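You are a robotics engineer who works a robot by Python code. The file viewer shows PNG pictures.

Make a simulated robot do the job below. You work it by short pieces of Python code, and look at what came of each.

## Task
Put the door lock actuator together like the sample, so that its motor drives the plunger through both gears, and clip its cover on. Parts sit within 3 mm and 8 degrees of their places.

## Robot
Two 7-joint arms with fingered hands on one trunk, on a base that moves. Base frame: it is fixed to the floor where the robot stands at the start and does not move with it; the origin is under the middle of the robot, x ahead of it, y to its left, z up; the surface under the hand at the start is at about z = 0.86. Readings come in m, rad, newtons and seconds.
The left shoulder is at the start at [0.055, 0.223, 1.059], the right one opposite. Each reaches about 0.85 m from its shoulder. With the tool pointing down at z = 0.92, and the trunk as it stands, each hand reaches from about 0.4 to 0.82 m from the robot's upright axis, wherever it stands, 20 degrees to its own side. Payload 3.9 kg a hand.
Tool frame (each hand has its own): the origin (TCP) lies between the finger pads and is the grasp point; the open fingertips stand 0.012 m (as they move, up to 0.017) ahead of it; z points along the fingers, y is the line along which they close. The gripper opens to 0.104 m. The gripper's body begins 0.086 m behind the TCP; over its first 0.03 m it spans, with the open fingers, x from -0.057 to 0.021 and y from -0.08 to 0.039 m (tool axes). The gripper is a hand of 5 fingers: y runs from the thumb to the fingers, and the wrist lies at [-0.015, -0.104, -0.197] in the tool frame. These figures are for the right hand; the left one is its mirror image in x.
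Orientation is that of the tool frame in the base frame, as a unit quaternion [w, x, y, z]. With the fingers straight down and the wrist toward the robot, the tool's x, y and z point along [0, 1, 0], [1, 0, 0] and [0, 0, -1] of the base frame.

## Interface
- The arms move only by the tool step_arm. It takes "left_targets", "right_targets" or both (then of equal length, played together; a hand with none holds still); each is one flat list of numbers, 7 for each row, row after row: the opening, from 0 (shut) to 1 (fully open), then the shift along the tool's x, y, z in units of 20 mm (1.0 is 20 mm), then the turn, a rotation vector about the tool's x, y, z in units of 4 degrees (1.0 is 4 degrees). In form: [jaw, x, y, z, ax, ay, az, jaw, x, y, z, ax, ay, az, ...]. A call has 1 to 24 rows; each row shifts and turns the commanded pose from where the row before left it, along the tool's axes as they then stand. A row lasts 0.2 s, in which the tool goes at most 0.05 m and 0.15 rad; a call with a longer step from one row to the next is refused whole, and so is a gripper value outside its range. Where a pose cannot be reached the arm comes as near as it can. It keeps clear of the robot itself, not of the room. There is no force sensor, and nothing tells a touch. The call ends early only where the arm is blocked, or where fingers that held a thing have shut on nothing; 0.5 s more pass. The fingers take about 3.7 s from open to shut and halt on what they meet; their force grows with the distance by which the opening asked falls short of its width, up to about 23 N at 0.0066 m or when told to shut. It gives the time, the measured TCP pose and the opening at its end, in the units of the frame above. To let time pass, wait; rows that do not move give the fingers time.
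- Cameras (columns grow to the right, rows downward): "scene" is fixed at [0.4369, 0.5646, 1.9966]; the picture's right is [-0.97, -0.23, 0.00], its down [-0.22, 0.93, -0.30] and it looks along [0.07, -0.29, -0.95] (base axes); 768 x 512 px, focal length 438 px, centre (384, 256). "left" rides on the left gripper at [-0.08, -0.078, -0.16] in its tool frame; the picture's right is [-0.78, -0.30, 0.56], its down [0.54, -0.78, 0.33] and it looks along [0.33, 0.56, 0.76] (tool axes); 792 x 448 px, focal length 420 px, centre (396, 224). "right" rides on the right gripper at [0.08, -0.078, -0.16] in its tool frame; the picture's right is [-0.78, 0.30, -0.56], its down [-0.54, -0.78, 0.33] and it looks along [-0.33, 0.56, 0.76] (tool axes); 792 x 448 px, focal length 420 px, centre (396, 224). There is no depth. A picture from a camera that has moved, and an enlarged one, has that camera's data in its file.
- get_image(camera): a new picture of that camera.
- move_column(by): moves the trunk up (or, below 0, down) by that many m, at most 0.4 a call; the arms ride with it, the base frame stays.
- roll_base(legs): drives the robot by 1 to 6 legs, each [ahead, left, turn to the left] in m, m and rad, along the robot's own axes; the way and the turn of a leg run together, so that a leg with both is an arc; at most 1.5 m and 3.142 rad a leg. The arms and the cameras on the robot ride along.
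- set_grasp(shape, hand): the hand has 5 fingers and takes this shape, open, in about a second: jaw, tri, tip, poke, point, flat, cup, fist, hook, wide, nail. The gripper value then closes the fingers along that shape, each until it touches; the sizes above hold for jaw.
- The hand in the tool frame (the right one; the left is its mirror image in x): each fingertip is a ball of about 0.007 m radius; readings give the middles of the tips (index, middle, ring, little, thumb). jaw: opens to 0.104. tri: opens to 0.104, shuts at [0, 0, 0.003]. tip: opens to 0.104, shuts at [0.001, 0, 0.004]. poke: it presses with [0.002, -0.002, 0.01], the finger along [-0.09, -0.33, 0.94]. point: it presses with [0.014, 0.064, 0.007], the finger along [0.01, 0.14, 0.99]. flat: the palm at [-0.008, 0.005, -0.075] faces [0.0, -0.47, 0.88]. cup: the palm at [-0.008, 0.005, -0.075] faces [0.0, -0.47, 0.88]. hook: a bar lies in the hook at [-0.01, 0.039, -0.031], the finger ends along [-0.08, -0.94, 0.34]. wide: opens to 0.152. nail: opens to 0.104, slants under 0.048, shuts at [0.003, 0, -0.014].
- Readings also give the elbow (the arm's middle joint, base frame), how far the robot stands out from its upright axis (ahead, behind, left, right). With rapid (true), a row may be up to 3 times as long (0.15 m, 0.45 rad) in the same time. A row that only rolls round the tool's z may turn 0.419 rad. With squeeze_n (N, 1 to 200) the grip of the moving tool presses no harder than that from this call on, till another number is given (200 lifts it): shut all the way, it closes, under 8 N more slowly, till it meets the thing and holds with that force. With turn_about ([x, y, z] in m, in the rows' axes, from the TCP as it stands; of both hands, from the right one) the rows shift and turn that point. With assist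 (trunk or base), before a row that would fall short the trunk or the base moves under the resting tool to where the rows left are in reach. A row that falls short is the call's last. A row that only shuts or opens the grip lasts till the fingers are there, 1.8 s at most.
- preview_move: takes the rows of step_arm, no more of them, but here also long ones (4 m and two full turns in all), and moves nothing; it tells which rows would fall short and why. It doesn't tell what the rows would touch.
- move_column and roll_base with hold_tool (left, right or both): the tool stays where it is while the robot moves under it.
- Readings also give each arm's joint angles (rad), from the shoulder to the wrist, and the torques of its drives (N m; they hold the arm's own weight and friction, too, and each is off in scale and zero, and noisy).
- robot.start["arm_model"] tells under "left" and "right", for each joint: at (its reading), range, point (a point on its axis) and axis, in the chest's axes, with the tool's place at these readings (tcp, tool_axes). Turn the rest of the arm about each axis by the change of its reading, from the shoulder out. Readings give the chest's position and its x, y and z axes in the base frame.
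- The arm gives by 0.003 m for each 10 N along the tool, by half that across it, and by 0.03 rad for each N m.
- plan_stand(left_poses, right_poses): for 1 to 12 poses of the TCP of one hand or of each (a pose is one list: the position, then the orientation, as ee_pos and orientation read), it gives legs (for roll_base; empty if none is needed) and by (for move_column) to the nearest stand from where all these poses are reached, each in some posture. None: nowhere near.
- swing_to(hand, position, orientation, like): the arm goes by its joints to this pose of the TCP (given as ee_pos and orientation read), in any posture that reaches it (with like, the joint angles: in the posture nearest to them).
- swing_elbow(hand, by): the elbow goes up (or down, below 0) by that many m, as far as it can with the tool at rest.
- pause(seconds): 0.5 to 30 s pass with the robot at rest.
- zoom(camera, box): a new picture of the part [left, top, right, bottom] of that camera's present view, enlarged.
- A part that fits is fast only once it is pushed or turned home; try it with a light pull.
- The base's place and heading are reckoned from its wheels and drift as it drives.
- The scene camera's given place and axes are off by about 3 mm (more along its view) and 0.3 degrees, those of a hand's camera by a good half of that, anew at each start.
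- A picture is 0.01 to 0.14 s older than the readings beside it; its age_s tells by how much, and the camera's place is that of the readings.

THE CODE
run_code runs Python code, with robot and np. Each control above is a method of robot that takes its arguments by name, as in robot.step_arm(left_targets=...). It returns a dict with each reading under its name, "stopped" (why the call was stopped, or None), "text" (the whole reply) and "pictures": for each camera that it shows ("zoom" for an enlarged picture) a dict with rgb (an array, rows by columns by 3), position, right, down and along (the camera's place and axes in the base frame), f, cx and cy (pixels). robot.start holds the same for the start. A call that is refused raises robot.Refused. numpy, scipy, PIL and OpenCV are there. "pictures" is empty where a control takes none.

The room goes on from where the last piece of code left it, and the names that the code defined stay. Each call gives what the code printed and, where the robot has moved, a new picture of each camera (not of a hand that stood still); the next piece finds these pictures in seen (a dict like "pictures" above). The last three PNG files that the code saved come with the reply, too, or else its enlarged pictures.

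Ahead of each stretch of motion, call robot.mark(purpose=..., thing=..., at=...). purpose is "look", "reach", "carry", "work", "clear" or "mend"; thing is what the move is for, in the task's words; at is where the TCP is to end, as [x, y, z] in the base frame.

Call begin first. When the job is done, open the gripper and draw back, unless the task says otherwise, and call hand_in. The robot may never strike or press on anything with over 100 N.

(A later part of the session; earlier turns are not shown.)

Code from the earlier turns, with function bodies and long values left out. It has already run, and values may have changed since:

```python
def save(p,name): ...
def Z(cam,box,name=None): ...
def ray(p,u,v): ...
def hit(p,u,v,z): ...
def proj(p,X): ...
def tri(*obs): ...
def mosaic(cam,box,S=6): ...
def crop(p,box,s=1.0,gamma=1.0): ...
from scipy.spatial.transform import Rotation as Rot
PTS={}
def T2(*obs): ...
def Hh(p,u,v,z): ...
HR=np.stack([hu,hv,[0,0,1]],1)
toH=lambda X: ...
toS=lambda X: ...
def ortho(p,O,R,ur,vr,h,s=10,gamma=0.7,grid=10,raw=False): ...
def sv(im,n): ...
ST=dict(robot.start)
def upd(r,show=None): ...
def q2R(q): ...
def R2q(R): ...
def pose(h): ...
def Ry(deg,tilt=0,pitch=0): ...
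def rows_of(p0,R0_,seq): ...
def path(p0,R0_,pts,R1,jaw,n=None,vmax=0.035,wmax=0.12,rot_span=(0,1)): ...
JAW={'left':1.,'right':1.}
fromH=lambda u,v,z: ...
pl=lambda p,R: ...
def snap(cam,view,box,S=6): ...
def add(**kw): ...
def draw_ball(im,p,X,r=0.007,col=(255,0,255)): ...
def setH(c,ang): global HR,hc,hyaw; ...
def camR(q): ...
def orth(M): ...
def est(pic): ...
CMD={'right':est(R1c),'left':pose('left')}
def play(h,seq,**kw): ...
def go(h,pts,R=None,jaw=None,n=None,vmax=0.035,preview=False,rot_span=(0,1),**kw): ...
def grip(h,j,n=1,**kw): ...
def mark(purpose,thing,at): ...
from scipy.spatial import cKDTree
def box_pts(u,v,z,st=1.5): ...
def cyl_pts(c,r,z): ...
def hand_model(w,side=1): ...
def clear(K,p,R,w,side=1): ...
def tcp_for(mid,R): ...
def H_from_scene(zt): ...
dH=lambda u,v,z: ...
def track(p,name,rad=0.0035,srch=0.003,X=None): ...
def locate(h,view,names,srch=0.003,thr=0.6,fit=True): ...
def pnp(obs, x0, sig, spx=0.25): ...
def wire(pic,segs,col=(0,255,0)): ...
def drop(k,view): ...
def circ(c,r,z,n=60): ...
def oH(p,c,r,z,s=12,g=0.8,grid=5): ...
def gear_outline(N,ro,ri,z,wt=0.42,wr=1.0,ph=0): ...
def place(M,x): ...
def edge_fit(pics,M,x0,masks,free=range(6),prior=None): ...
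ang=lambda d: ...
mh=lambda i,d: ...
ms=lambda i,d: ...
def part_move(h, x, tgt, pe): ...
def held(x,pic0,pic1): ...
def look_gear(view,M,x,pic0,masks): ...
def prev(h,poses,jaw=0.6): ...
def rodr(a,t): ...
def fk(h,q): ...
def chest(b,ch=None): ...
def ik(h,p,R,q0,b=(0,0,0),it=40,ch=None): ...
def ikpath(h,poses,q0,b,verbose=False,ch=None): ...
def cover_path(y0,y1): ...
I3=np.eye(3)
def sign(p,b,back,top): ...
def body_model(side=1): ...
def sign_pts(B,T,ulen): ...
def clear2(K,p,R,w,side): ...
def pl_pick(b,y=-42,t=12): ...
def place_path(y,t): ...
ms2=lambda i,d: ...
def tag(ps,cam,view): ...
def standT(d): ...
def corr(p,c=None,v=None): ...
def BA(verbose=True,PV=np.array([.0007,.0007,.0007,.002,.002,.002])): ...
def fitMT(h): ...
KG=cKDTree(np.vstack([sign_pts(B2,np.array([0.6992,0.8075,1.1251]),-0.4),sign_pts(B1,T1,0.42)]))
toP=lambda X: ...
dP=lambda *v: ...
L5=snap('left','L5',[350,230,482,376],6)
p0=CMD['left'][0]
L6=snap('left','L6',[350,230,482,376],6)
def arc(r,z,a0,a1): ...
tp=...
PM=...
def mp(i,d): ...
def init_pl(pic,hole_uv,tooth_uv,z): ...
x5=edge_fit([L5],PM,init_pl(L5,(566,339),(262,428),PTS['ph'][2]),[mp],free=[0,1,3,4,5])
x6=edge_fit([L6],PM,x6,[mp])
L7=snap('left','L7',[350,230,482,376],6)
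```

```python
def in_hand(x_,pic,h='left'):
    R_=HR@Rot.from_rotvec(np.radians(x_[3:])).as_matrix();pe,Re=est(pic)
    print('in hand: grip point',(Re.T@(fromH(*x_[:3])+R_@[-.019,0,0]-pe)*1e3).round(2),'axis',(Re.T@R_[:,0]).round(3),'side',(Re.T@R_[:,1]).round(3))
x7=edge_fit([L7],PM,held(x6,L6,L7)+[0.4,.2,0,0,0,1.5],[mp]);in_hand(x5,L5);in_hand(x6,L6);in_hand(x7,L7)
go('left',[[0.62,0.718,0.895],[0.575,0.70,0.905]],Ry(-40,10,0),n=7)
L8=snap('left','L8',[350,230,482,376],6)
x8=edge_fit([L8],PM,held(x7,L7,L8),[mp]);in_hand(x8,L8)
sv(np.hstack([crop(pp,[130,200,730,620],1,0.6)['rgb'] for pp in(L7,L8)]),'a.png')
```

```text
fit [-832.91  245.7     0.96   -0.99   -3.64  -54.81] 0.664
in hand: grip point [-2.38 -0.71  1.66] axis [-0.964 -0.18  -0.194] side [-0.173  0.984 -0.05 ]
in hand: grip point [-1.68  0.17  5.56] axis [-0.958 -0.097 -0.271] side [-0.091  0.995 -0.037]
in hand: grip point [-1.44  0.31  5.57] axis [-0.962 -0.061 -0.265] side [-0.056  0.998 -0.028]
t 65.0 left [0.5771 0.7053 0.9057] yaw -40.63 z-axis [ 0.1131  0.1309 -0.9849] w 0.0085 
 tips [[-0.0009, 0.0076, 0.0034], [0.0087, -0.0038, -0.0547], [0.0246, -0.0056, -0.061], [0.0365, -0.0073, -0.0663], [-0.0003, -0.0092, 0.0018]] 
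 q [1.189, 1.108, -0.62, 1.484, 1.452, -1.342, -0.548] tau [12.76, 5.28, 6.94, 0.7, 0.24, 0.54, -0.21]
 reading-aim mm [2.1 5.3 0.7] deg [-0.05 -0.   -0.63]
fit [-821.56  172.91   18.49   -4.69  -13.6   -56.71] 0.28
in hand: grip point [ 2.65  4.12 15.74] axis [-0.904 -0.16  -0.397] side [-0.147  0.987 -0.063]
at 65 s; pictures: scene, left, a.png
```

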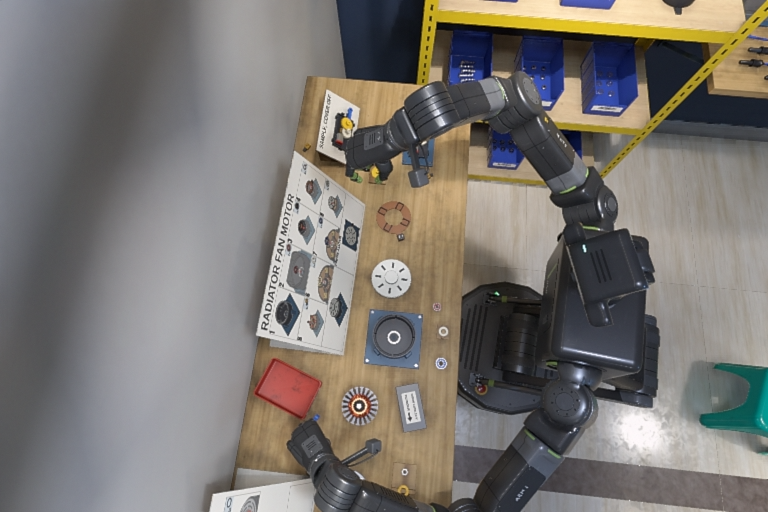

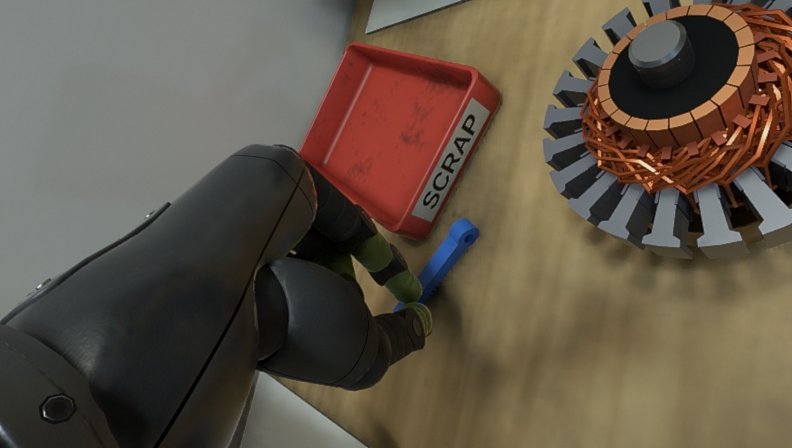

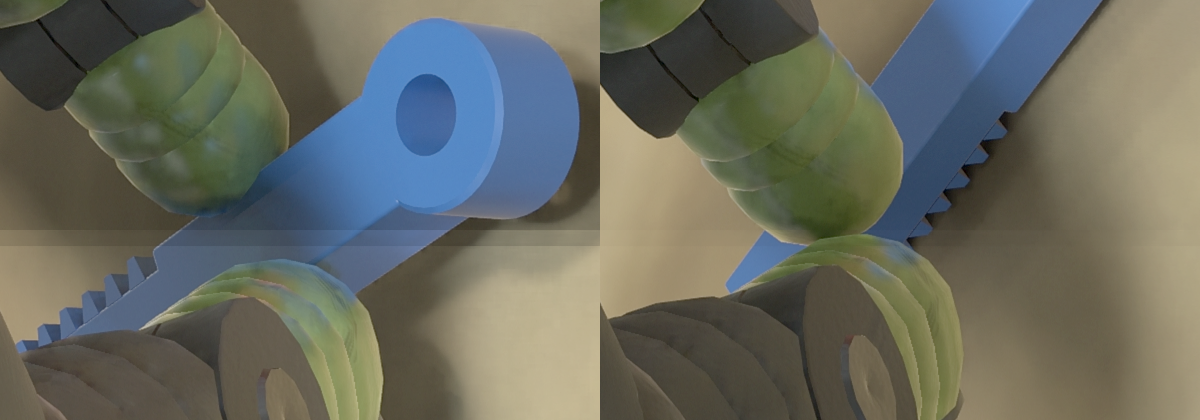

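```python
pe,Re=locate('left','L8',['tr1','tr2','tr3','tr4','back1','shaft'],srch=0.005)
L8=snap('left','L8',[375,190,507,336],6);save(crop(L8,[0,0,792,876],1,0.6),'a.png')
S25=snap('scene','S25',[270,370,398,455]);save(S25,'b.png')
```

```text
[('tr1', 0.54, (-1.17, 0.83)), ('tr2', 0.79, (-1.17, 0.92)), ('tr3', 0.9, (0.92, 2.17)), ('tr4', 0.8, (1.67, 2.33)), ('back1', 0.82, (-0.83, 0.42)), ('shaft', 0.87, (-1.0, -0.67))]
H [ 0.499  -0.1456  0.8767] 7.196073709211973
mount [-0.0792 -0.0773 -0.1602]
est [0.5763 0.7003 0.9058] H [-829.5622  182.6514   29.1266] est-aim [1.3 0.3 0.8] est-reading [-0.8 -5.   0.1] rot [-0.22 -0.06 -0.6 ]
tips H [array([-823.7,  187.5,   25.6]), array([-836.4,  176.5,   27.3])]
at 65 s; pictures: a.png, b.png
```

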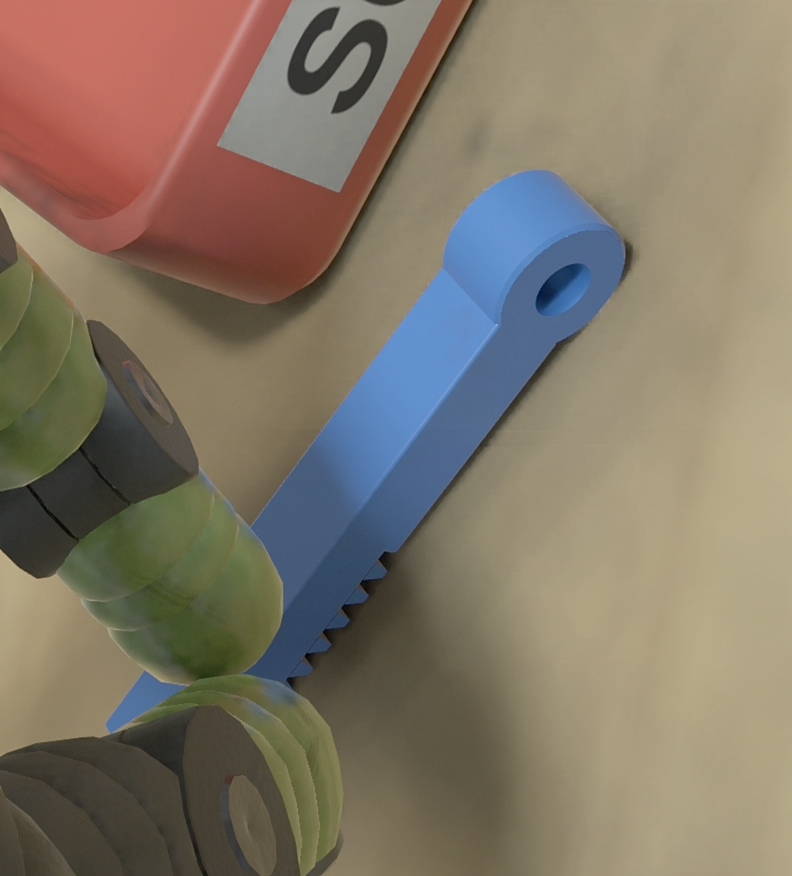

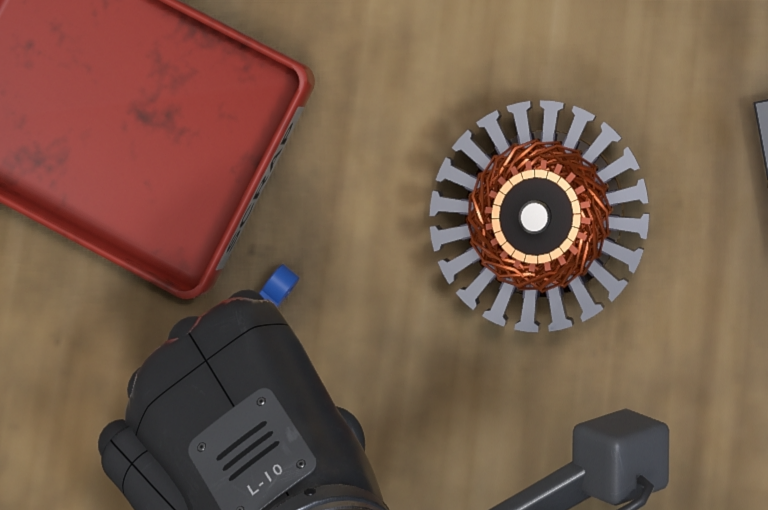

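```python
zT=0.860
A=Hh(L8,563,290,zT+.0071);b1=Hh(L8,497,324,zT+.0114);b2=Hh(L8,443,268,zT+.0114);r2=Hh(L8,107,724,zT+.0093)
print(A,b1,b2,r2,np.linalg.norm(b1-b2),np.linalg.norm(b2-r2),np.degrees(np.arctan2(*(b2-r2)[[1,0]])),Hh(S25,282,281,zT+.012))
for k in('tr1','tr2','tr3','tr4'):print(k,PTS[k])
sv(ortho(S25,np.array([.58,.66,zT]),I3,(-60,70),(-60,70),10,7,0.7,10),'a.png')
sv(ortho(S25,np.array([.58,.66,zT]),I3,(-60,70),(-60,70),33,7,0.7,10),'b.png')
```

```text
[0.5832 0.6628 0.8671] [0.5857 0.6675 0.8714] [0.5934 0.6642 0.8714] [0.617  0.7162 0.8693] 0.008461550156013126 0.0571517879125384 -114.40089700321006 [0.5858 0.6585 0.872 ]
tr1 [0.5964 0.5918 0.8849]
tr2 [0.5964 0.5918 0.8671]
tr3 [0.6116 0.6598 0.8856]
tr4 [0.6114 0.6599 0.8679]
at 65 s; pictures: a.png, b.png
```

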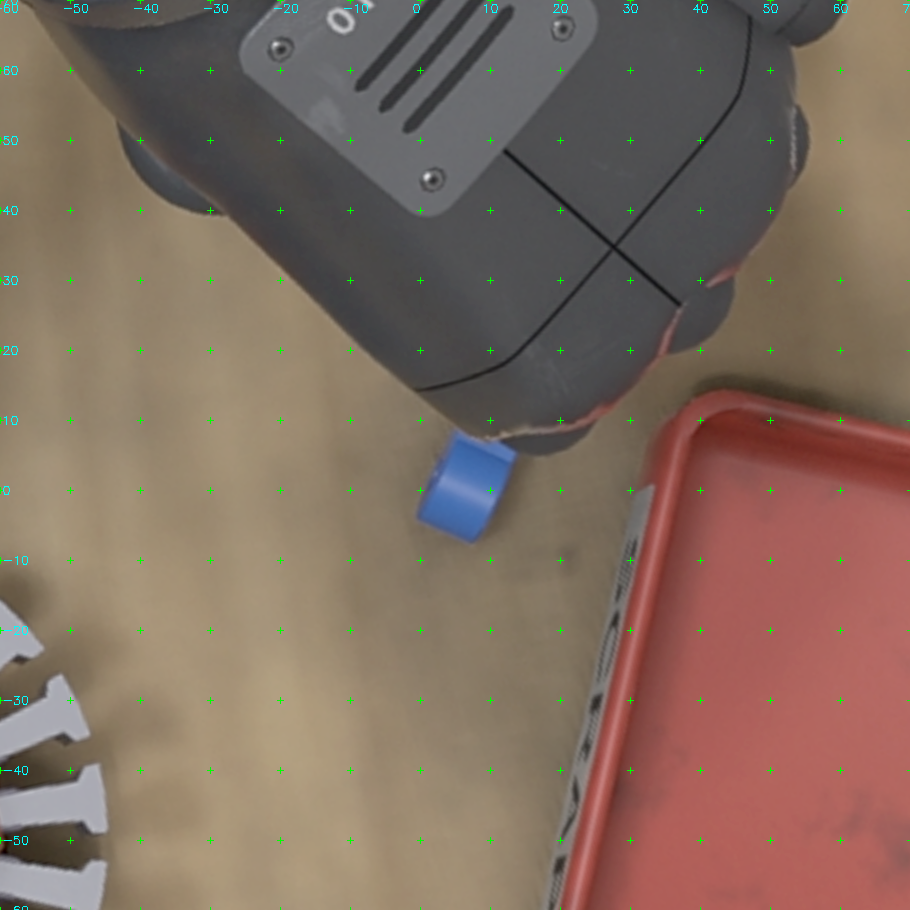

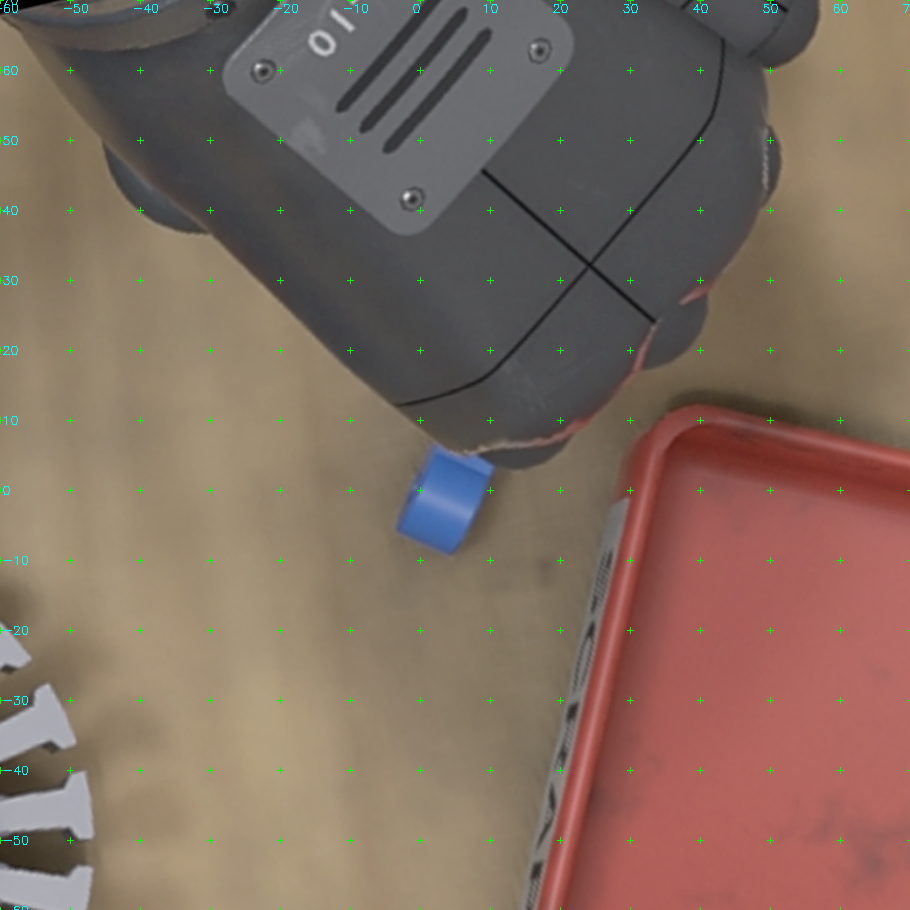

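```python
wd=PTS['tr3']-PTS['tr1'];wd[2]=0;wd/=np.linalg.norm(wd);wn=np.cross(wd,[0,0,1]);t0_=np.r_[PTS['tr3'][:2],zT]
TRAY=np.vstack([box_pts((-82,8),(0,3),(0,34),1),box_pts((8,11),(1.5,5),(0,34),1),box_pts((10,12.5),(4,130),(0,34),1.5)])
TRAYW=t0_+TRAY*1e-3@np.stack([wd,wn,[0,0,1]]);sh_=PTS['shaft']
ROT=np.r_[sh_[:2],zT]+np.vstack([cyl_pts((0,0),45,(20,52))[::7],cyl_pts((0,0),18,(52,75))[::3],cyl_pts((0,0),6,(75,88))])*1e-3
KT=cKDTree(TRAYW);KR=cKDTree(ROT)
ring=np.array([0.5868,0.661,zT]);nn=np.array([np.cos(np.radians(-24.4)),np.sin(np.radians(-24.4)),0]);aa=np.cross(nn,[0,0,1])
ball=ring+nn*(0.0043+0.0075)+[0,0,0.0165]
for w_ in(30,):
  for y in(-30,-45,-60,-75):
    for t,pt in[(10,0),(10,-8),(20,-8)]:
        R=Ry(y,t,pt);p_=ball-R@[-0.0005,(w_/2+8)*1e-3,0.004];th=p_+R@[0,-(w_/2+8)*1e-3,0.0025]
        print(w_,y,t,pt,'tray',clear2(KT,p_,R,w_,-1),'rotor',clear2(KR,p_-nn*.035,R,w_,-1),'sign',clear2(KG,p_,R,w_,-1),'thumb n,a,z',(np.array([(th-ring)@nn,(th-ring)@aa,th[2]-zT])*1e3).round())
```

```text
30 -30 10 0 tray -4 rotor 26 sign 93 thumb n,a,z [-34.  -5.  18.]
30 -30 10 -8 tray -1 rotor 27 sign 88 thumb n,a,z [-34.  -6.  12.]
30 -30 20 -8 tray -1 rotor 19 sign 97 thumb n,a,z [-34.  -7.  12.]
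30 -45 10 0 tray -2 rotor 35 sign 87 thumb n,a,z [-31. -16.  18.]
30 -45 10 -8 tray 0 rotor 34 sign 79 thumb n,a,z [-31. -17.  12.]
30 -45 20 -8 tray 1 rotor 25 sign 86 thumb n,a,z [-30. -18.  12.]
30 -60 10 0 tray 0 rotor 32 sign 71 thumb n,a,z [-25. -27.  18.]
30 -60 10 -8 tray 2 rotor 33 sign 59 thumb n,a,z [-25. -28.  12.]
30 -60 20 -8 tray 4 rotor 24 sign 75 thumb n,a,z [-24. -28.  12.]
30 -75 10 0 tray 3 rotor 29 sign 54 thumb n,a,z [-17. -36.  18.]
30 -75 10 -8 tray 4 rotor 31 sign 38 thumb n,a,z [-16. -36.  12.]
30 -75 20 -8 tray 6 rotor 24 sign 54 thumb n,a,z [-16. -37.  12.]
at 65 s; pictures: none, as the robot has not moved
```

```python
CMD['left']=(pe,CMD['left'][1])
Rt=Ry(-66,18,-7);itip=np.array([-0.0008,0.0225,0.004]);pt_=ball-Rt@itip
seq=go('left',[pe+[0,-0.005,0.006],pt_+[0,0,0.03],pt_+[0,0,0.008]],Rt,0.29,n=9,preview=True,rot_span=(0,0.75))
cl=[(clear2(KT,p_,R_,30,-1),clear2(KR,p_,R_,30,-1),clear2(KG,p_,R_,30,-1)) for p_,R_,_ in seq];print(cl)
if np.min(cl)>=3:
    mark('mend','plunger',pt_);play('left',seq)
    LML=['tr1','tr2','tr3','tr4','back1','shaft','foot1']
    pe,Re=locate('left','L9',LML,srch=0.005)
    def nac(X): d=np.array(X)-ring;return (np.array([d@nn,d@aa,d[2]])*1e3).round(1)
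    print([nac(pe+Re@np.array(ST['left_fingertips'][i])) for i in(0,4)])
    L9=snap('left','L9',[350,220,482,366],6);save(crop(L9,[0,0,792,876],1,0.6),'a.png')
```

```text
9 every row is in reach
left fingertips at the last pose, as now bent (base frame): [[0.591, 0.675, 0.883], [0.577, 0.688, 0.937], [0.588, 0.697, 0.948], [0.596, 0.702, 0.957], [0.586, 0.69, 0.883]]
[(18, 69, 66), (18, 69, 71), (16, 68, 73), (13, 65, 74), (8, 60, 75), (6, 53, 73), (5, 51, 71), (4, 49, 70), (4, 48, 69)]
t 67.5 left [0.5882 0.6819 0.8863] yaw -68.63 z-axis [ 0.3302  0.0073 -0.9439] w 0.0271 
 tips [[-0.0001, 0.0223, 0.0035], [0.0081, -0.0037, -0.0471], [0.0251, -0.0075, -0.0561], [0.0357, -0.0078, -0.0607], [-0.0004, -0.0232, 0.0024]] 
 q [1.086, 1.051, -0.529, 1.37, 1.705, -1.323, -1.173] tau [12.41, 7.09, 6.84, 1.98, 0.6, 0.66, -0.15]
 reading-aim mm [-0.4  4.8  0.4] deg [-0.21 -0.02 -0.47]
[('tr1', 0.5, (-0.83, -0.58)), ('tr2', 0.61, (-2.25, -0.58)), ('tr3', 0.71, (-1.0, -0.33)), ('tr4', 0.7, (-1.0, -0.33)), ('back1', 0.38, (1.58, -3.17))]
H [ 0.499  -0.1455  0.8766] 7.200243447892461
mount [-0.0792 -0.0777 -0.16  ]
est [0.5875 0.6765 0.8856] H [-804.463   190.9056    8.9457] est-aim [-1.1 -0.6 -0.3] est-reading [-0.7 -5.4 -0.7] rot [-0.31 -0.02 -0.31]
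tips H [array([-782.9,  197.4,    8.3]), array([-826.6,  185.6,    3.7])]
[array([11.2,  0.5, 24.9]), array([-21.8, -30.5,  20.4])]
at 67 s; pictures: scene, left, a.png
```

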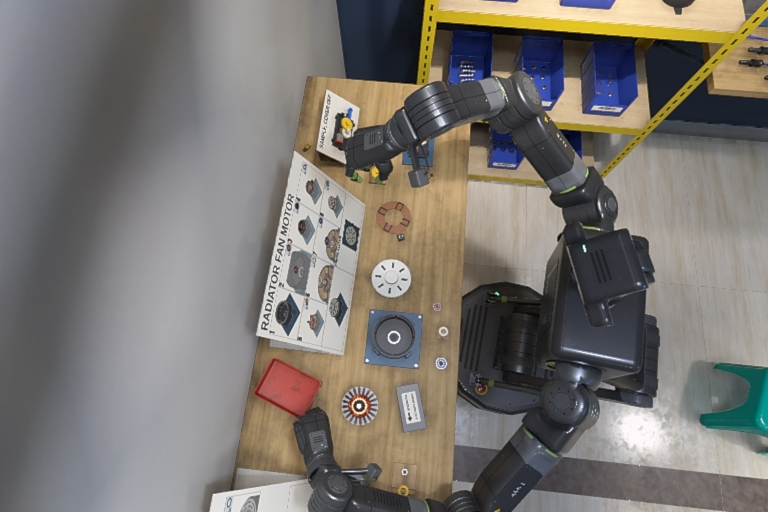

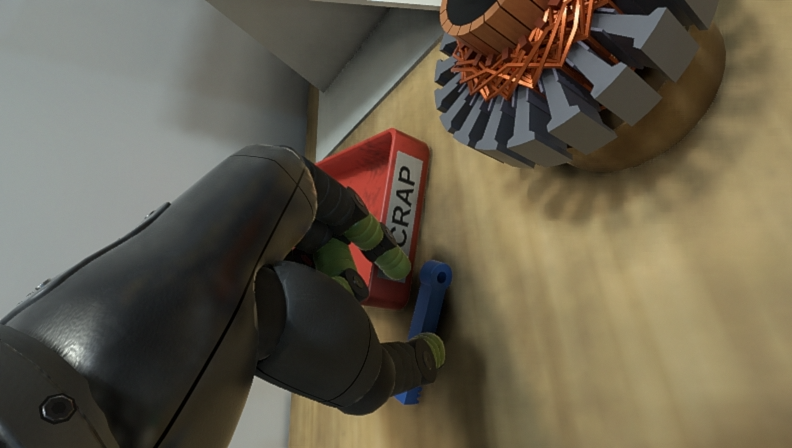

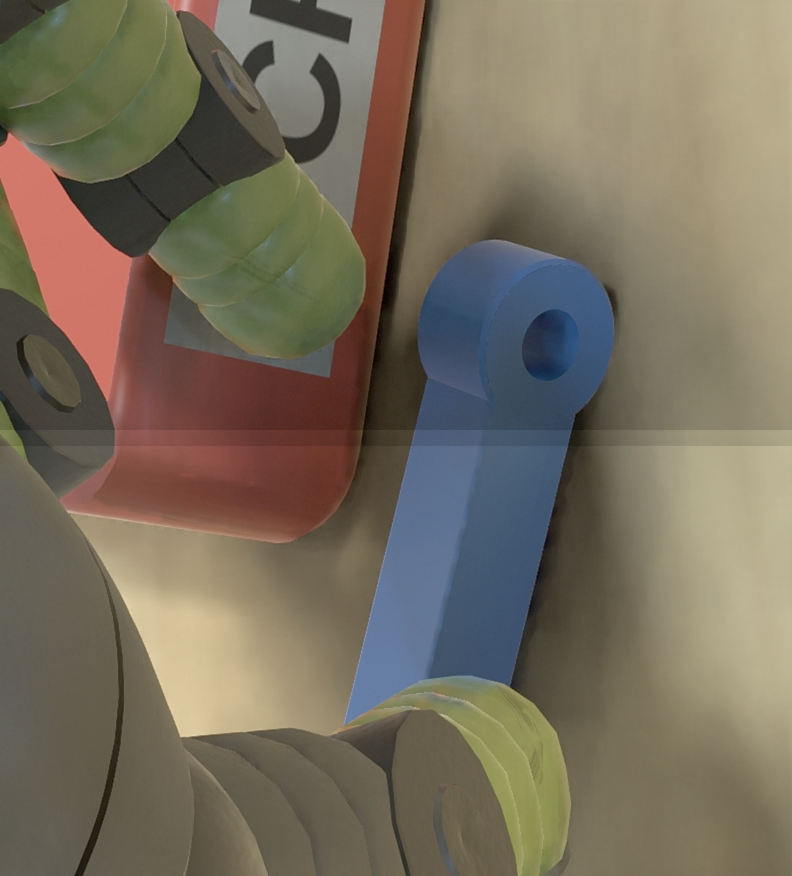

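```python
p0=CMD['left'][0];cur=np.array([11.2,24.9])
way=[(11.8,22),(12.1,17.5),(12.0,14.8),(10.6,15.0),(9,16.0),(7,17.3),(4.8,18.4),(2.3,19.2),(-0.5,19.8),(-3.5,20),(-6,20)]
mark('mend','plunger',p0+nn*(-17.2e-3)+[0,0,-.005])
play('left',[(p0+nn*(n_-cur[0])*1e-3-aa*0.0005+[0,0,(z-cur[1])*1e-3],Rt,0.29) for n_,z in way])
pe,Re=locate('left','L10',LML,srch=0.005)
print([nac(pe+Re@np.array(ST['left_fingertips'][i])) for i in(0,4)])
L10=snap('left','L10',[340,220,498,420],5);save(crop(L10,[0,0,790,1000],1,0.6),'a.png')
```

```text
t 70.0 left [0.5725 0.6897 0.8808] yaw -68.52 z-axis [ 0.3302  0.0076 -0.9439] w 0.0272 
 tips [[-0.0001, 0.0223, 0.0035], [0.0081, -0.0037, -0.0471], [0.0251, -0.0075, -0.0561], [0.0357, -0.0078, -0.0607], [-0.0004, -0.0232, 0.0024]] 
 q [1.023, 1.1, -0.499, 1.415, 1.74, -1.302, -1.182] tau [11.4, 7.74, 6.87, 1.59, 0.63, 0.57, -0.22]
 reading-aim mm [-0.7  5.  -0.2] deg [-0.23 -0.02 -0.35]
[('tr1', 0.48, (1.17, -0.25)), ('tr2', 0.96, (-0.17, -0.33)), ('tr3', 0.44, (4.42, 0.75)), ('tr4', 0.45, (0.42, -0.42)), ('back1', 0.3, (0.83, 1.58))]
H [ 0.4989 -0.1456  0.8766] 7.202935659337669
mount [-0.0791 -0.0777 -0.1599]
est [0.5733 0.6841 0.8811] H [-813.7605  177.7954    4.4367] est-aim [ 0.1 -0.6  0.1] est-reading [ 0.8 -5.6  0.3] rot [-0.18  0.03 -0.35]
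tips H [array([-792.2,  184.3,    3.7]), array([-835.9,  172.5,   -0.7])]
[array([-5. , -0.5, 20.4]), array([-37.9, -31.5,  15.9])]
at 70 s; pictures: scene, left, a.png
```

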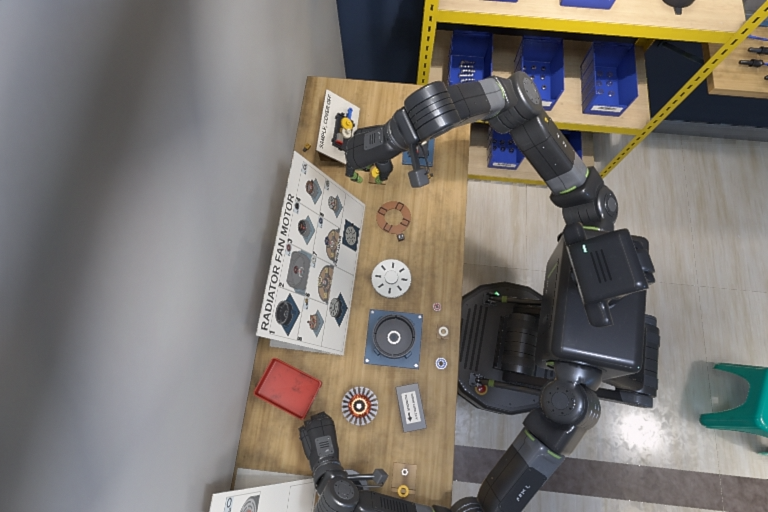

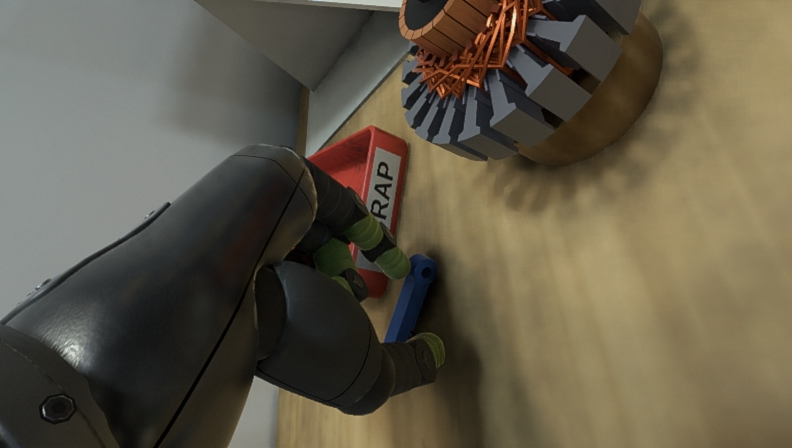

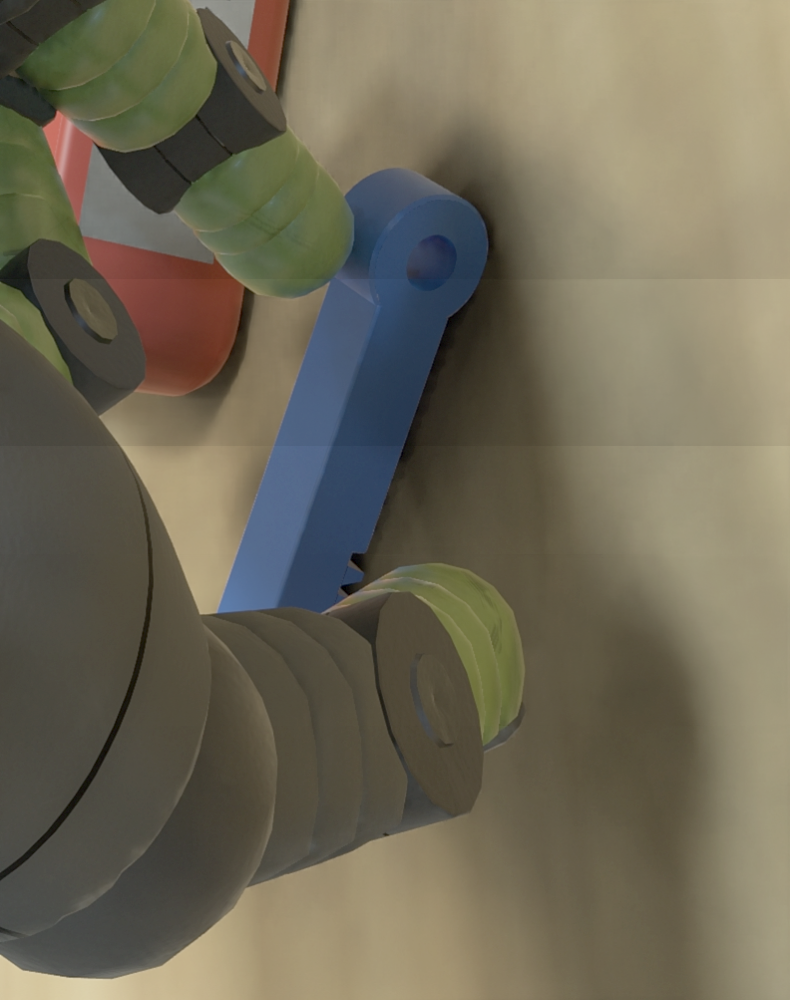

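```python
A=Hh(L10,432,262,zT+.0071);b1=Hh(L10,380,307,zT+.0114);b2=Hh(L10,330,281,zT+.0114);r2=Hh(L10,219,612,zT+.0100)
yaw_=np.degrees(np.arctan2(*(b2-r2)[[1,0]]));print(A,b1,b2,np.linalg.norm(b1-b2),yaw_)
nn=np.array([np.cos(np.radians(yaw_+90)),np.sin(np.radians(yaw_+90)),0]);aa=np.cross(nn,[0,0,1]);ring=A+nn*0.00425;ring[2]=zT
print(ring,nac(b1),nac(b2),[nac(pe+Re@np.array(ST['left_fingertips'][i])) for i in(0,4)])
im=crop(L10,[150,80,550,420],2.5,0.6);draw_ball(im['rgb'],im,pe+Re@np.array(ST['left_fingertips'][0]))
t_=np.linspace(0,2*np.pi,50)[:,None]
wire(im,[toH(ring+nn*s*.00425+[0,0,.0071]+.0071*(aa*np.cos(t_)+np.array([0,0,1])*np.sin(t_))) for s in(1,-1)]);save(im,'a.png')
print('check L9 hole',Hh(L9,551,345,zT+.0071),T2((L9,551,345),(L8,563,290)))
```

```text
[0.5754 0.6676 0.8671] [0.5782 0.6724 0.8714] [0.5862 0.6681 0.8714] 0.009046976170117873 -122.87655374214526
[0.579  0.6653 0.86  ] [-4.4 -5.5 11.4] [ 4.6 -6.2 11.4] [array([ 4. , -0.3, 20.4]), array([-33.2, -26.2,  15.9])]
check L9 hole [0.5834 0.6631 0.8671] (array([0.5822, 0.6636, 0.8683]), [0.0, 0.0])
at 70 s; pictures: a.png
```

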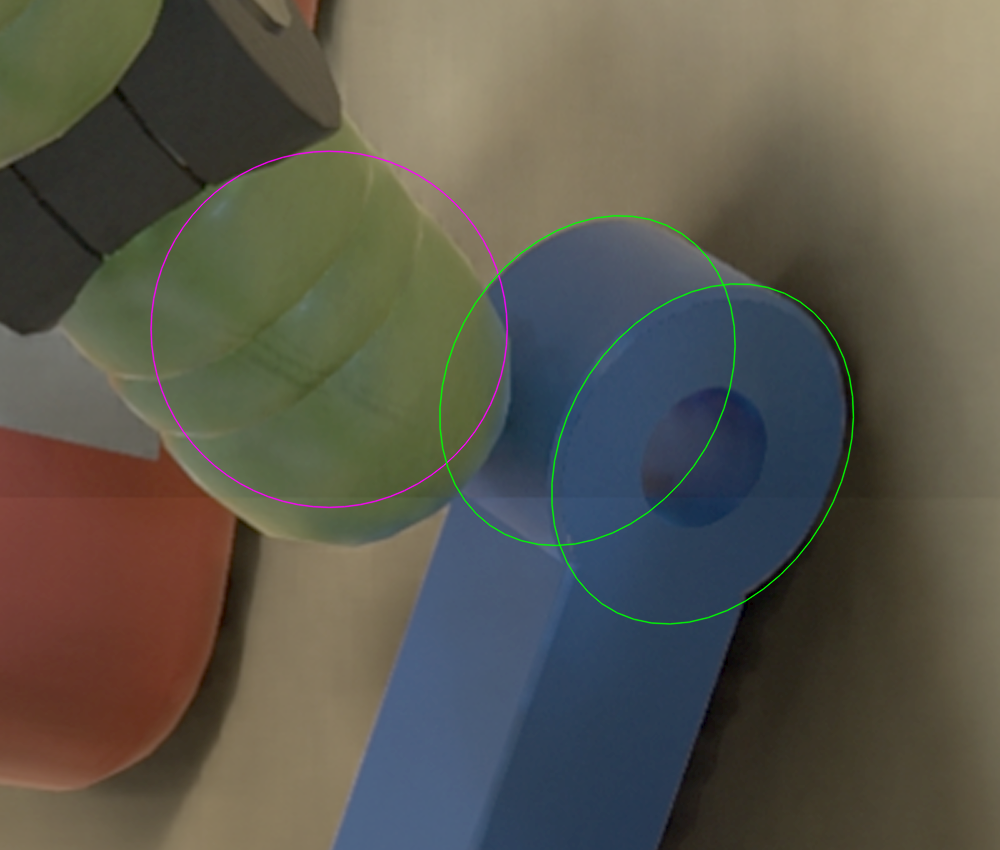

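```python
p0=CMD['left'][0];cur=np.array([4.0,-0.3,20.4])
way=[(3.5,.3,23.3),(0.5,1.2,24.2),(-2.5,1.7,23.5),(-2.7,1.7,21.3),(-2.7,1.7,19.6),(-4.5,1.7,19.5),(-7,1.7,19.5),(-10,1.7,19.3),(-13,1.7,19),(-16,1.7,18.8),(-17.5,1.7,20)]
mark('mend','plunger',p0-nn*.0215)
play('left',[(p0+(nn*(n_-cur[0])+aa*(a_-cur[1])+np.array([0,0,z-cur[2]]))*1e-3,Rt,0.29) for n_,a_,z in way])
pe,Re=locate('left','L11',LML,srch=0.005)
print([nac(pe+Re@np.array(ST['left_fingertips'][i])) for i in(0,4)])
L11=snap('left','L11',[340,220,498,420],5);save(crop(L11,[0,0,790,1000],1,0.6),'a.png')
```

```text
t 72.5 left [0.5537 0.6992 0.8809] yaw -68.52 z-axis [ 0.3302  0.0076 -0.9439] w 0.0294 
 tips [[-0.0005, 0.0222, 0.0037], [0.0081, -0.0037, -0.0471], [0.0251, -0.0075, -0.0561], [0.0357, -0.0078, -0.0607], [-0.0004, -0.0232, 0.0024]] 
 q [0.951, 1.166, -0.461, 1.466, 1.791, -1.283, -1.192] tau [10.55, 9.17, 7.26, 1.56, 0.69, 0.66, -0.1]
 reading-aim mm [-0.3  4.5  0.3] deg [-0.23 -0.02 -0.35]
[('tr1', 0.48, (0.92, 0.17)), ('tr2', 0.97, (-0.58, 0.08)), ('tr3', 0.22, (5.0, 2.25)), ('tr4', 0.79, (-0.17, 0.08)), ('back1', 0.19, (-3.33, 4.33)), ('foot1', 0.2, (4.25, 1.33))]
H [ 0.4989 -0.1455  0.8766] 7.202238537335603
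mount [-0.0791 -0.0777 -0.1598]
est [0.5542 0.6942 0.8804] H [-826.2347  160.1083    3.8111] est-aim [ 0.2 -0.4 -0.2] est-reading [ 0.5 -5.  -0.5] rot [-0.22 -0.01 -0.4 ]
tips H [array([-804.6,  166.3,    2.8]), array([-848.4,  154.9,   -1.4])]
[array([-17.8,   1.7,  19.4]), array([-54.8, -24.4,  15.3])]
at 73 s; pictures: scene, left, a.png
```

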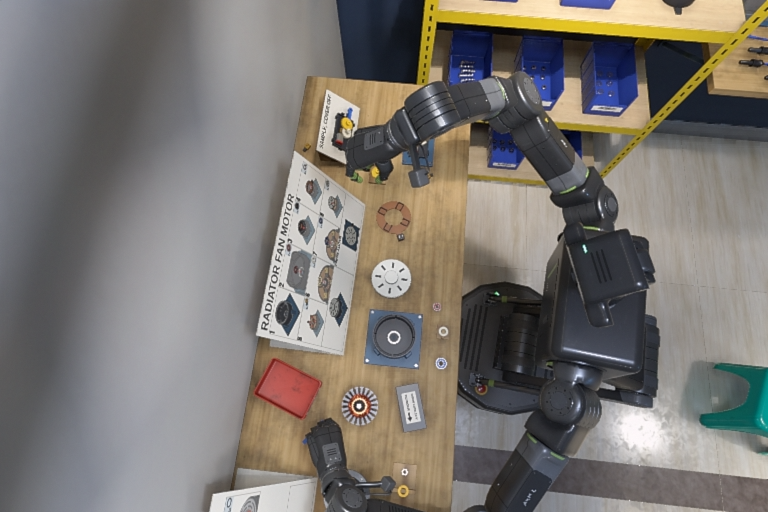

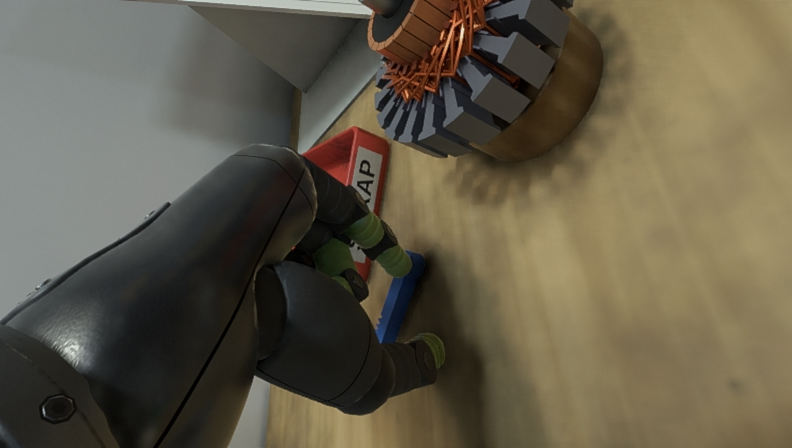

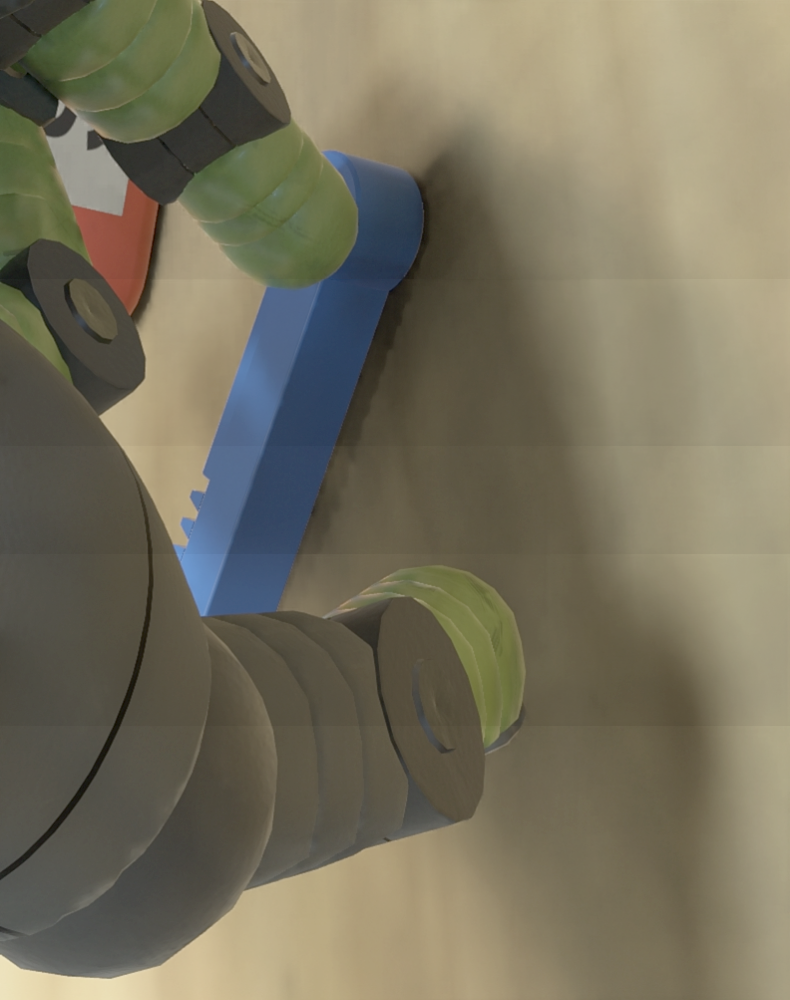

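```python
e1=Hh(L11,322,284,zT+.0085);e2=Hh(L11,200,614,zT+.0085);e3=Hh(L11,389,292,zT);e4=Hh(L11,277,610,zT);ts=Hh(L11,204,473,zT+.0085)
yaw_=np.degrees(np.arctan2(*(e1-e2+e3-e4)[[1,0]]));aa=np.array([np.cos(np.radians(yaw_)),np.sin(np.radians(yaw_)),0]);nn=np.cross([0,0,1],aa)
ring=ts+aa*.0307-nn*.0045;ring[2]=zT;print(yaw_,ring,nac(e1),nac(e3),nac(e4))
Rn_=Ry(yaw_+90);gn=ring-aa*.018;CMD['left']=(pe,CMD['left'][1])
up=gn+[0,0,0.05];print(clear2(KT,up,Rn_,104,-1),clear2(KR,up,Rn_,104,-1),KT.query(gn+[0,0,.02])[0])
mark('mend','plunger',gn+[0,0,.005])
go('left',[pe+[0,0,0.02],up],Rn_,0.6,n=8)
upd(robot.set_grasp(shape='nail',hand='left'),'left');JAW['left']=1
pe,Re=locate('left','L12',LML,srch=0.005)
L12=snap('left','L12',[340,220,538,420],4);save(crop(L12,[0,0,792,800],1,0.6),'a.png')
```

```text
-122.06589374902201 [0.5717 0.6704 0.86  ] [-3.9 -5.7  8.5] [-4.1 -5.   0. ] [ -4.6 -41.2   0. ]
10 63 0.03682524872905783
t 74.8 left [0.5807 0.6907 0.9113] yaw -32.36 z-axis [-0.0025 -0.0037 -1.    ] w 0.0636 
 tips [[-0.0001, 0.0377, 0.0044], [0.0081, -0.0037, -0.0471], [0.0251, -0.0075, -0.0561], [0.0357, -0.0078, -0.0607], [-0.0008, -0.0384, 0.0028]] 
 q [1.225, 1.044, -0.606, 1.405, 1.452, -1.417, -0.37] tau [12.67, 4.78, 6.71, 1.83, 0.24, 0.68, -0.19]
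 reading-aim mm [-0.5  5.   1.3] deg [-0.21  0.15 -0.29]
t 75.7 left [0.5807 0.6905 0.9111] yaw -32.51 z-axis [ 0.001  -0.0018 -1.    ] w 0.0993 
 tips [[-0.0004, 0.0585, 0.0019], [0.0081, -0.0037, -0.0471], [0.0251, -0.0075, -0.0561], [0.0357, -0.0078, -0.0607], [0.0002, -0.059, 0.0016]] 
 q [1.225, 1.044, -0.606, 1.405, 1.452, -1.417, -0.372] tau [12.98, 5.56, 6.71, 1.55, 0.31, 0.62, -0.17]
[('tr1', 0.56, (-1.0, -0.17)), ('tr2', 0.86, (-1.33, -0.17)), ('tr3', 0.94, (-1.08, 0.08)), ('tr4', 0.82, (-1.5, -0.0)), ('back1', 0.97, (-1.0, 0.58)), ('shaft', 0.94, (-0.83, -0.08)), ('foot1', 0.62, (-0.42, 0.5))]
H [ 0.4989 -0.1456  0.8767] 7.202997871538315
mount [-0.0792 -0.0776 -0.1599]
est [0.5802 0.6863 0.9098] H [-815.1135  184.9758   33.1655] est-aim [-1.   0.6 -0.2] est-reading [-0.5 -4.2 -1.3] rot [-0.19  0.09 -0.45]
tips H [array([-777.4,  229.7,   31.3]), array([-853. ,  139.7,   31.5])]
at 76 s; pictures: scene, left, a.png
```

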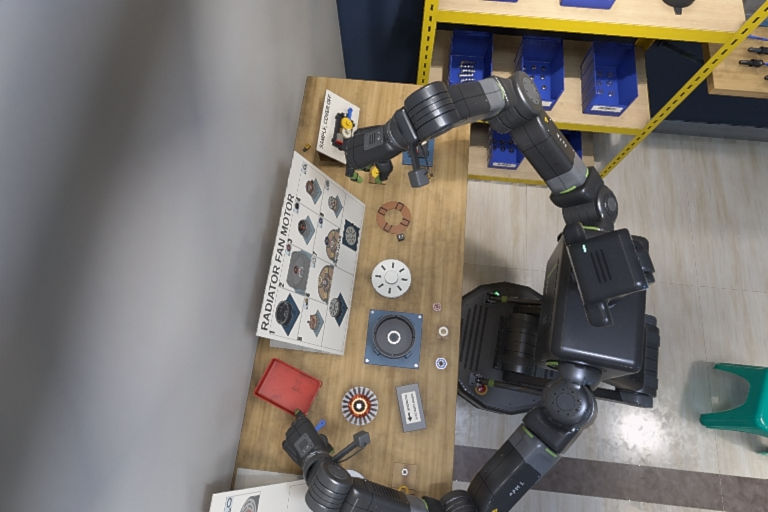

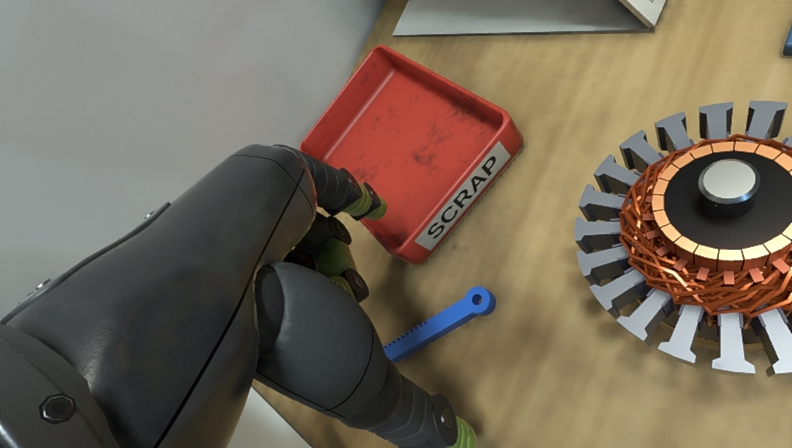

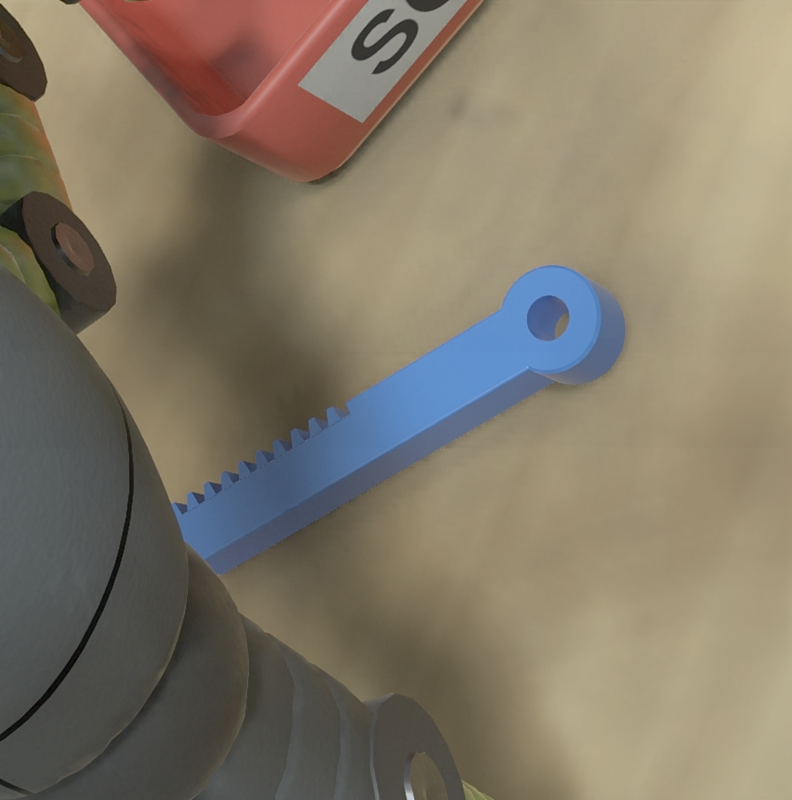

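```python
grip('left',0.19,2)
if ST['left_width']>0.024: grip('left',0.19,1)
L13=snap('left','L12',[300,170,498,420],4);save(crop(L13,[0,0,792,1000],1,0.6),'a.png')
mpa=lambda i,d:[np.ones(len(d),bool),np.ones(len(d),bool),(ang(d)<40)|(ang(d)>270),d[:,0]>-50,d[:,0]>-50,(d[:,0]<-9)&(d[:,0]>-50)][i]
PM[2][:,2]=-8.5;PM[5][:,2]=-8.6
x12=edge_fit([L12],PM,init_pl(L12,(547.5,317),(346,401),zT+.0086),[mpa],free=[0,1,2,5]);print(fromH(*x12[:3]))
```

```text
t 78.3 left [0.5807 0.6906 0.9111] yaw -32.51 z-axis [ 0.001  -0.0018 -1.    ] w 0.0194 
 tips [[-0.0033, 0.0174, -0.0141], [0.0085, -0.0045, -0.0469], [0.0254, -0.0067, -0.0551], [0.0355, -0.0079, -0.0622], [-0.0021, -0.0176, -0.0147]] 
 q [1.225, 1.044, -0.606, 1.405, 1.452, -1.417, -0.372] tau [13.21, 5.11, 6.69, 1.42, 0.29, 0.63, -0.18]
 reading-aim mm [-0.5  4.9  1.1] deg [-0.1  -0.06 -0.45]
fit [-801.    173.04   -7.38    0.      0.    -38.51] 0.644
[0.5702 0.6708 0.8693]
at 78 s; pictures: scene, left, a.png
```

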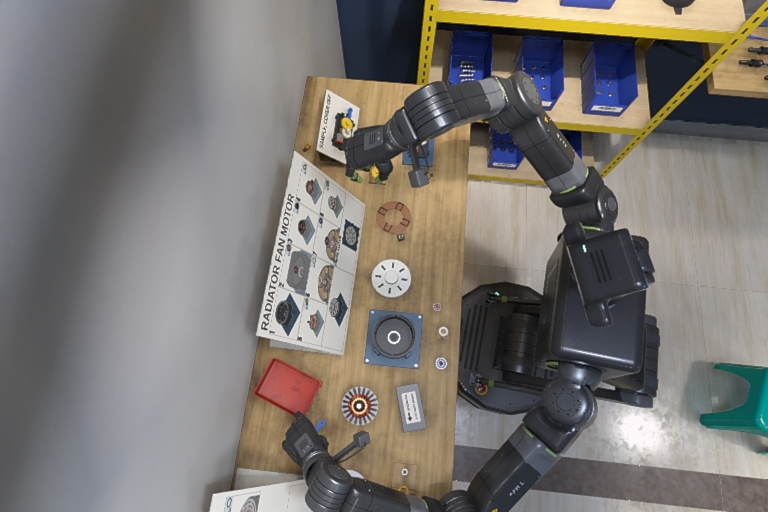

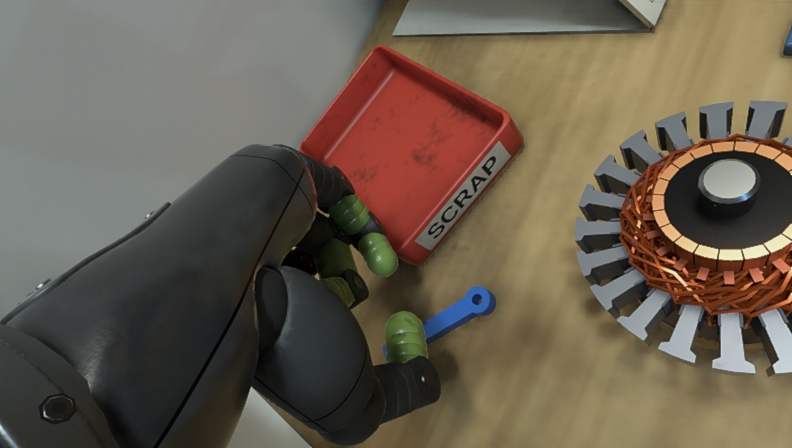

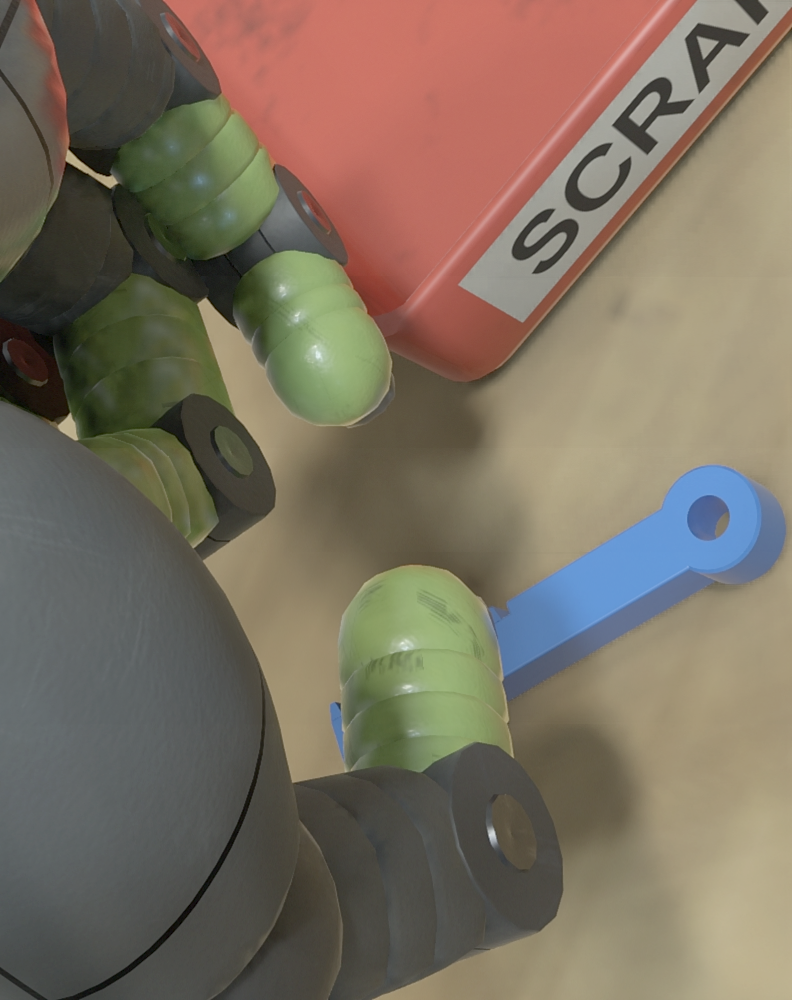

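```python
pe,Re=est(L13)
def on_tool_x(pic,u,v,x):
    pe,Re=est(pic);o,d=ray(corr(pic),u,v);o=Re.T@(o-pe);d=Re.T@d;return ((o+d*(x*1e-3-o[0])/d[0])*1e3).round(1)
for k,uv,x_ in[('iDIP',(312,210),-10.5),('iPIP',(181,37),-14),('tIP',(515,832),-12),('mDIP',(233,451),2.5)]:print(k,on_tool_x(L13,*uv,x_))
ring=fromH(*x12[:3]);zT=ring[2]-0.0088;ring[2]=zT;yaw_=hyaw-90+x12[5];aa=np.array([np.cos(np.radians(yaw_)),np.sin(np.radians(yaw_)),0]);nn=np.cross([0,0,1],aa)
TN=np.array([nac(X) for X in TRAYW[TRAY[:,2]==0]])
for a_ in(0,-5,-10,-15,-20,-25,-30,-35,-40):print(a_,TN[abs(TN[:,1]-a_)<1,0].min())
```

```text
iDIP [-10.5  29.6 -21.7]
iPIP [-14.   40.8 -44.2]
tIP [-12.  -42.3 -27.4]
mDIP [  2.5   3.1 -30.7]
0 44.9
-5 43.3
-10 41.7
-15 39.8
-20 38.5
-25 40.9
-30 52.2
-35 67.8
-40 82.0
at 78 s; pictures: none, as the robot has not moved
```

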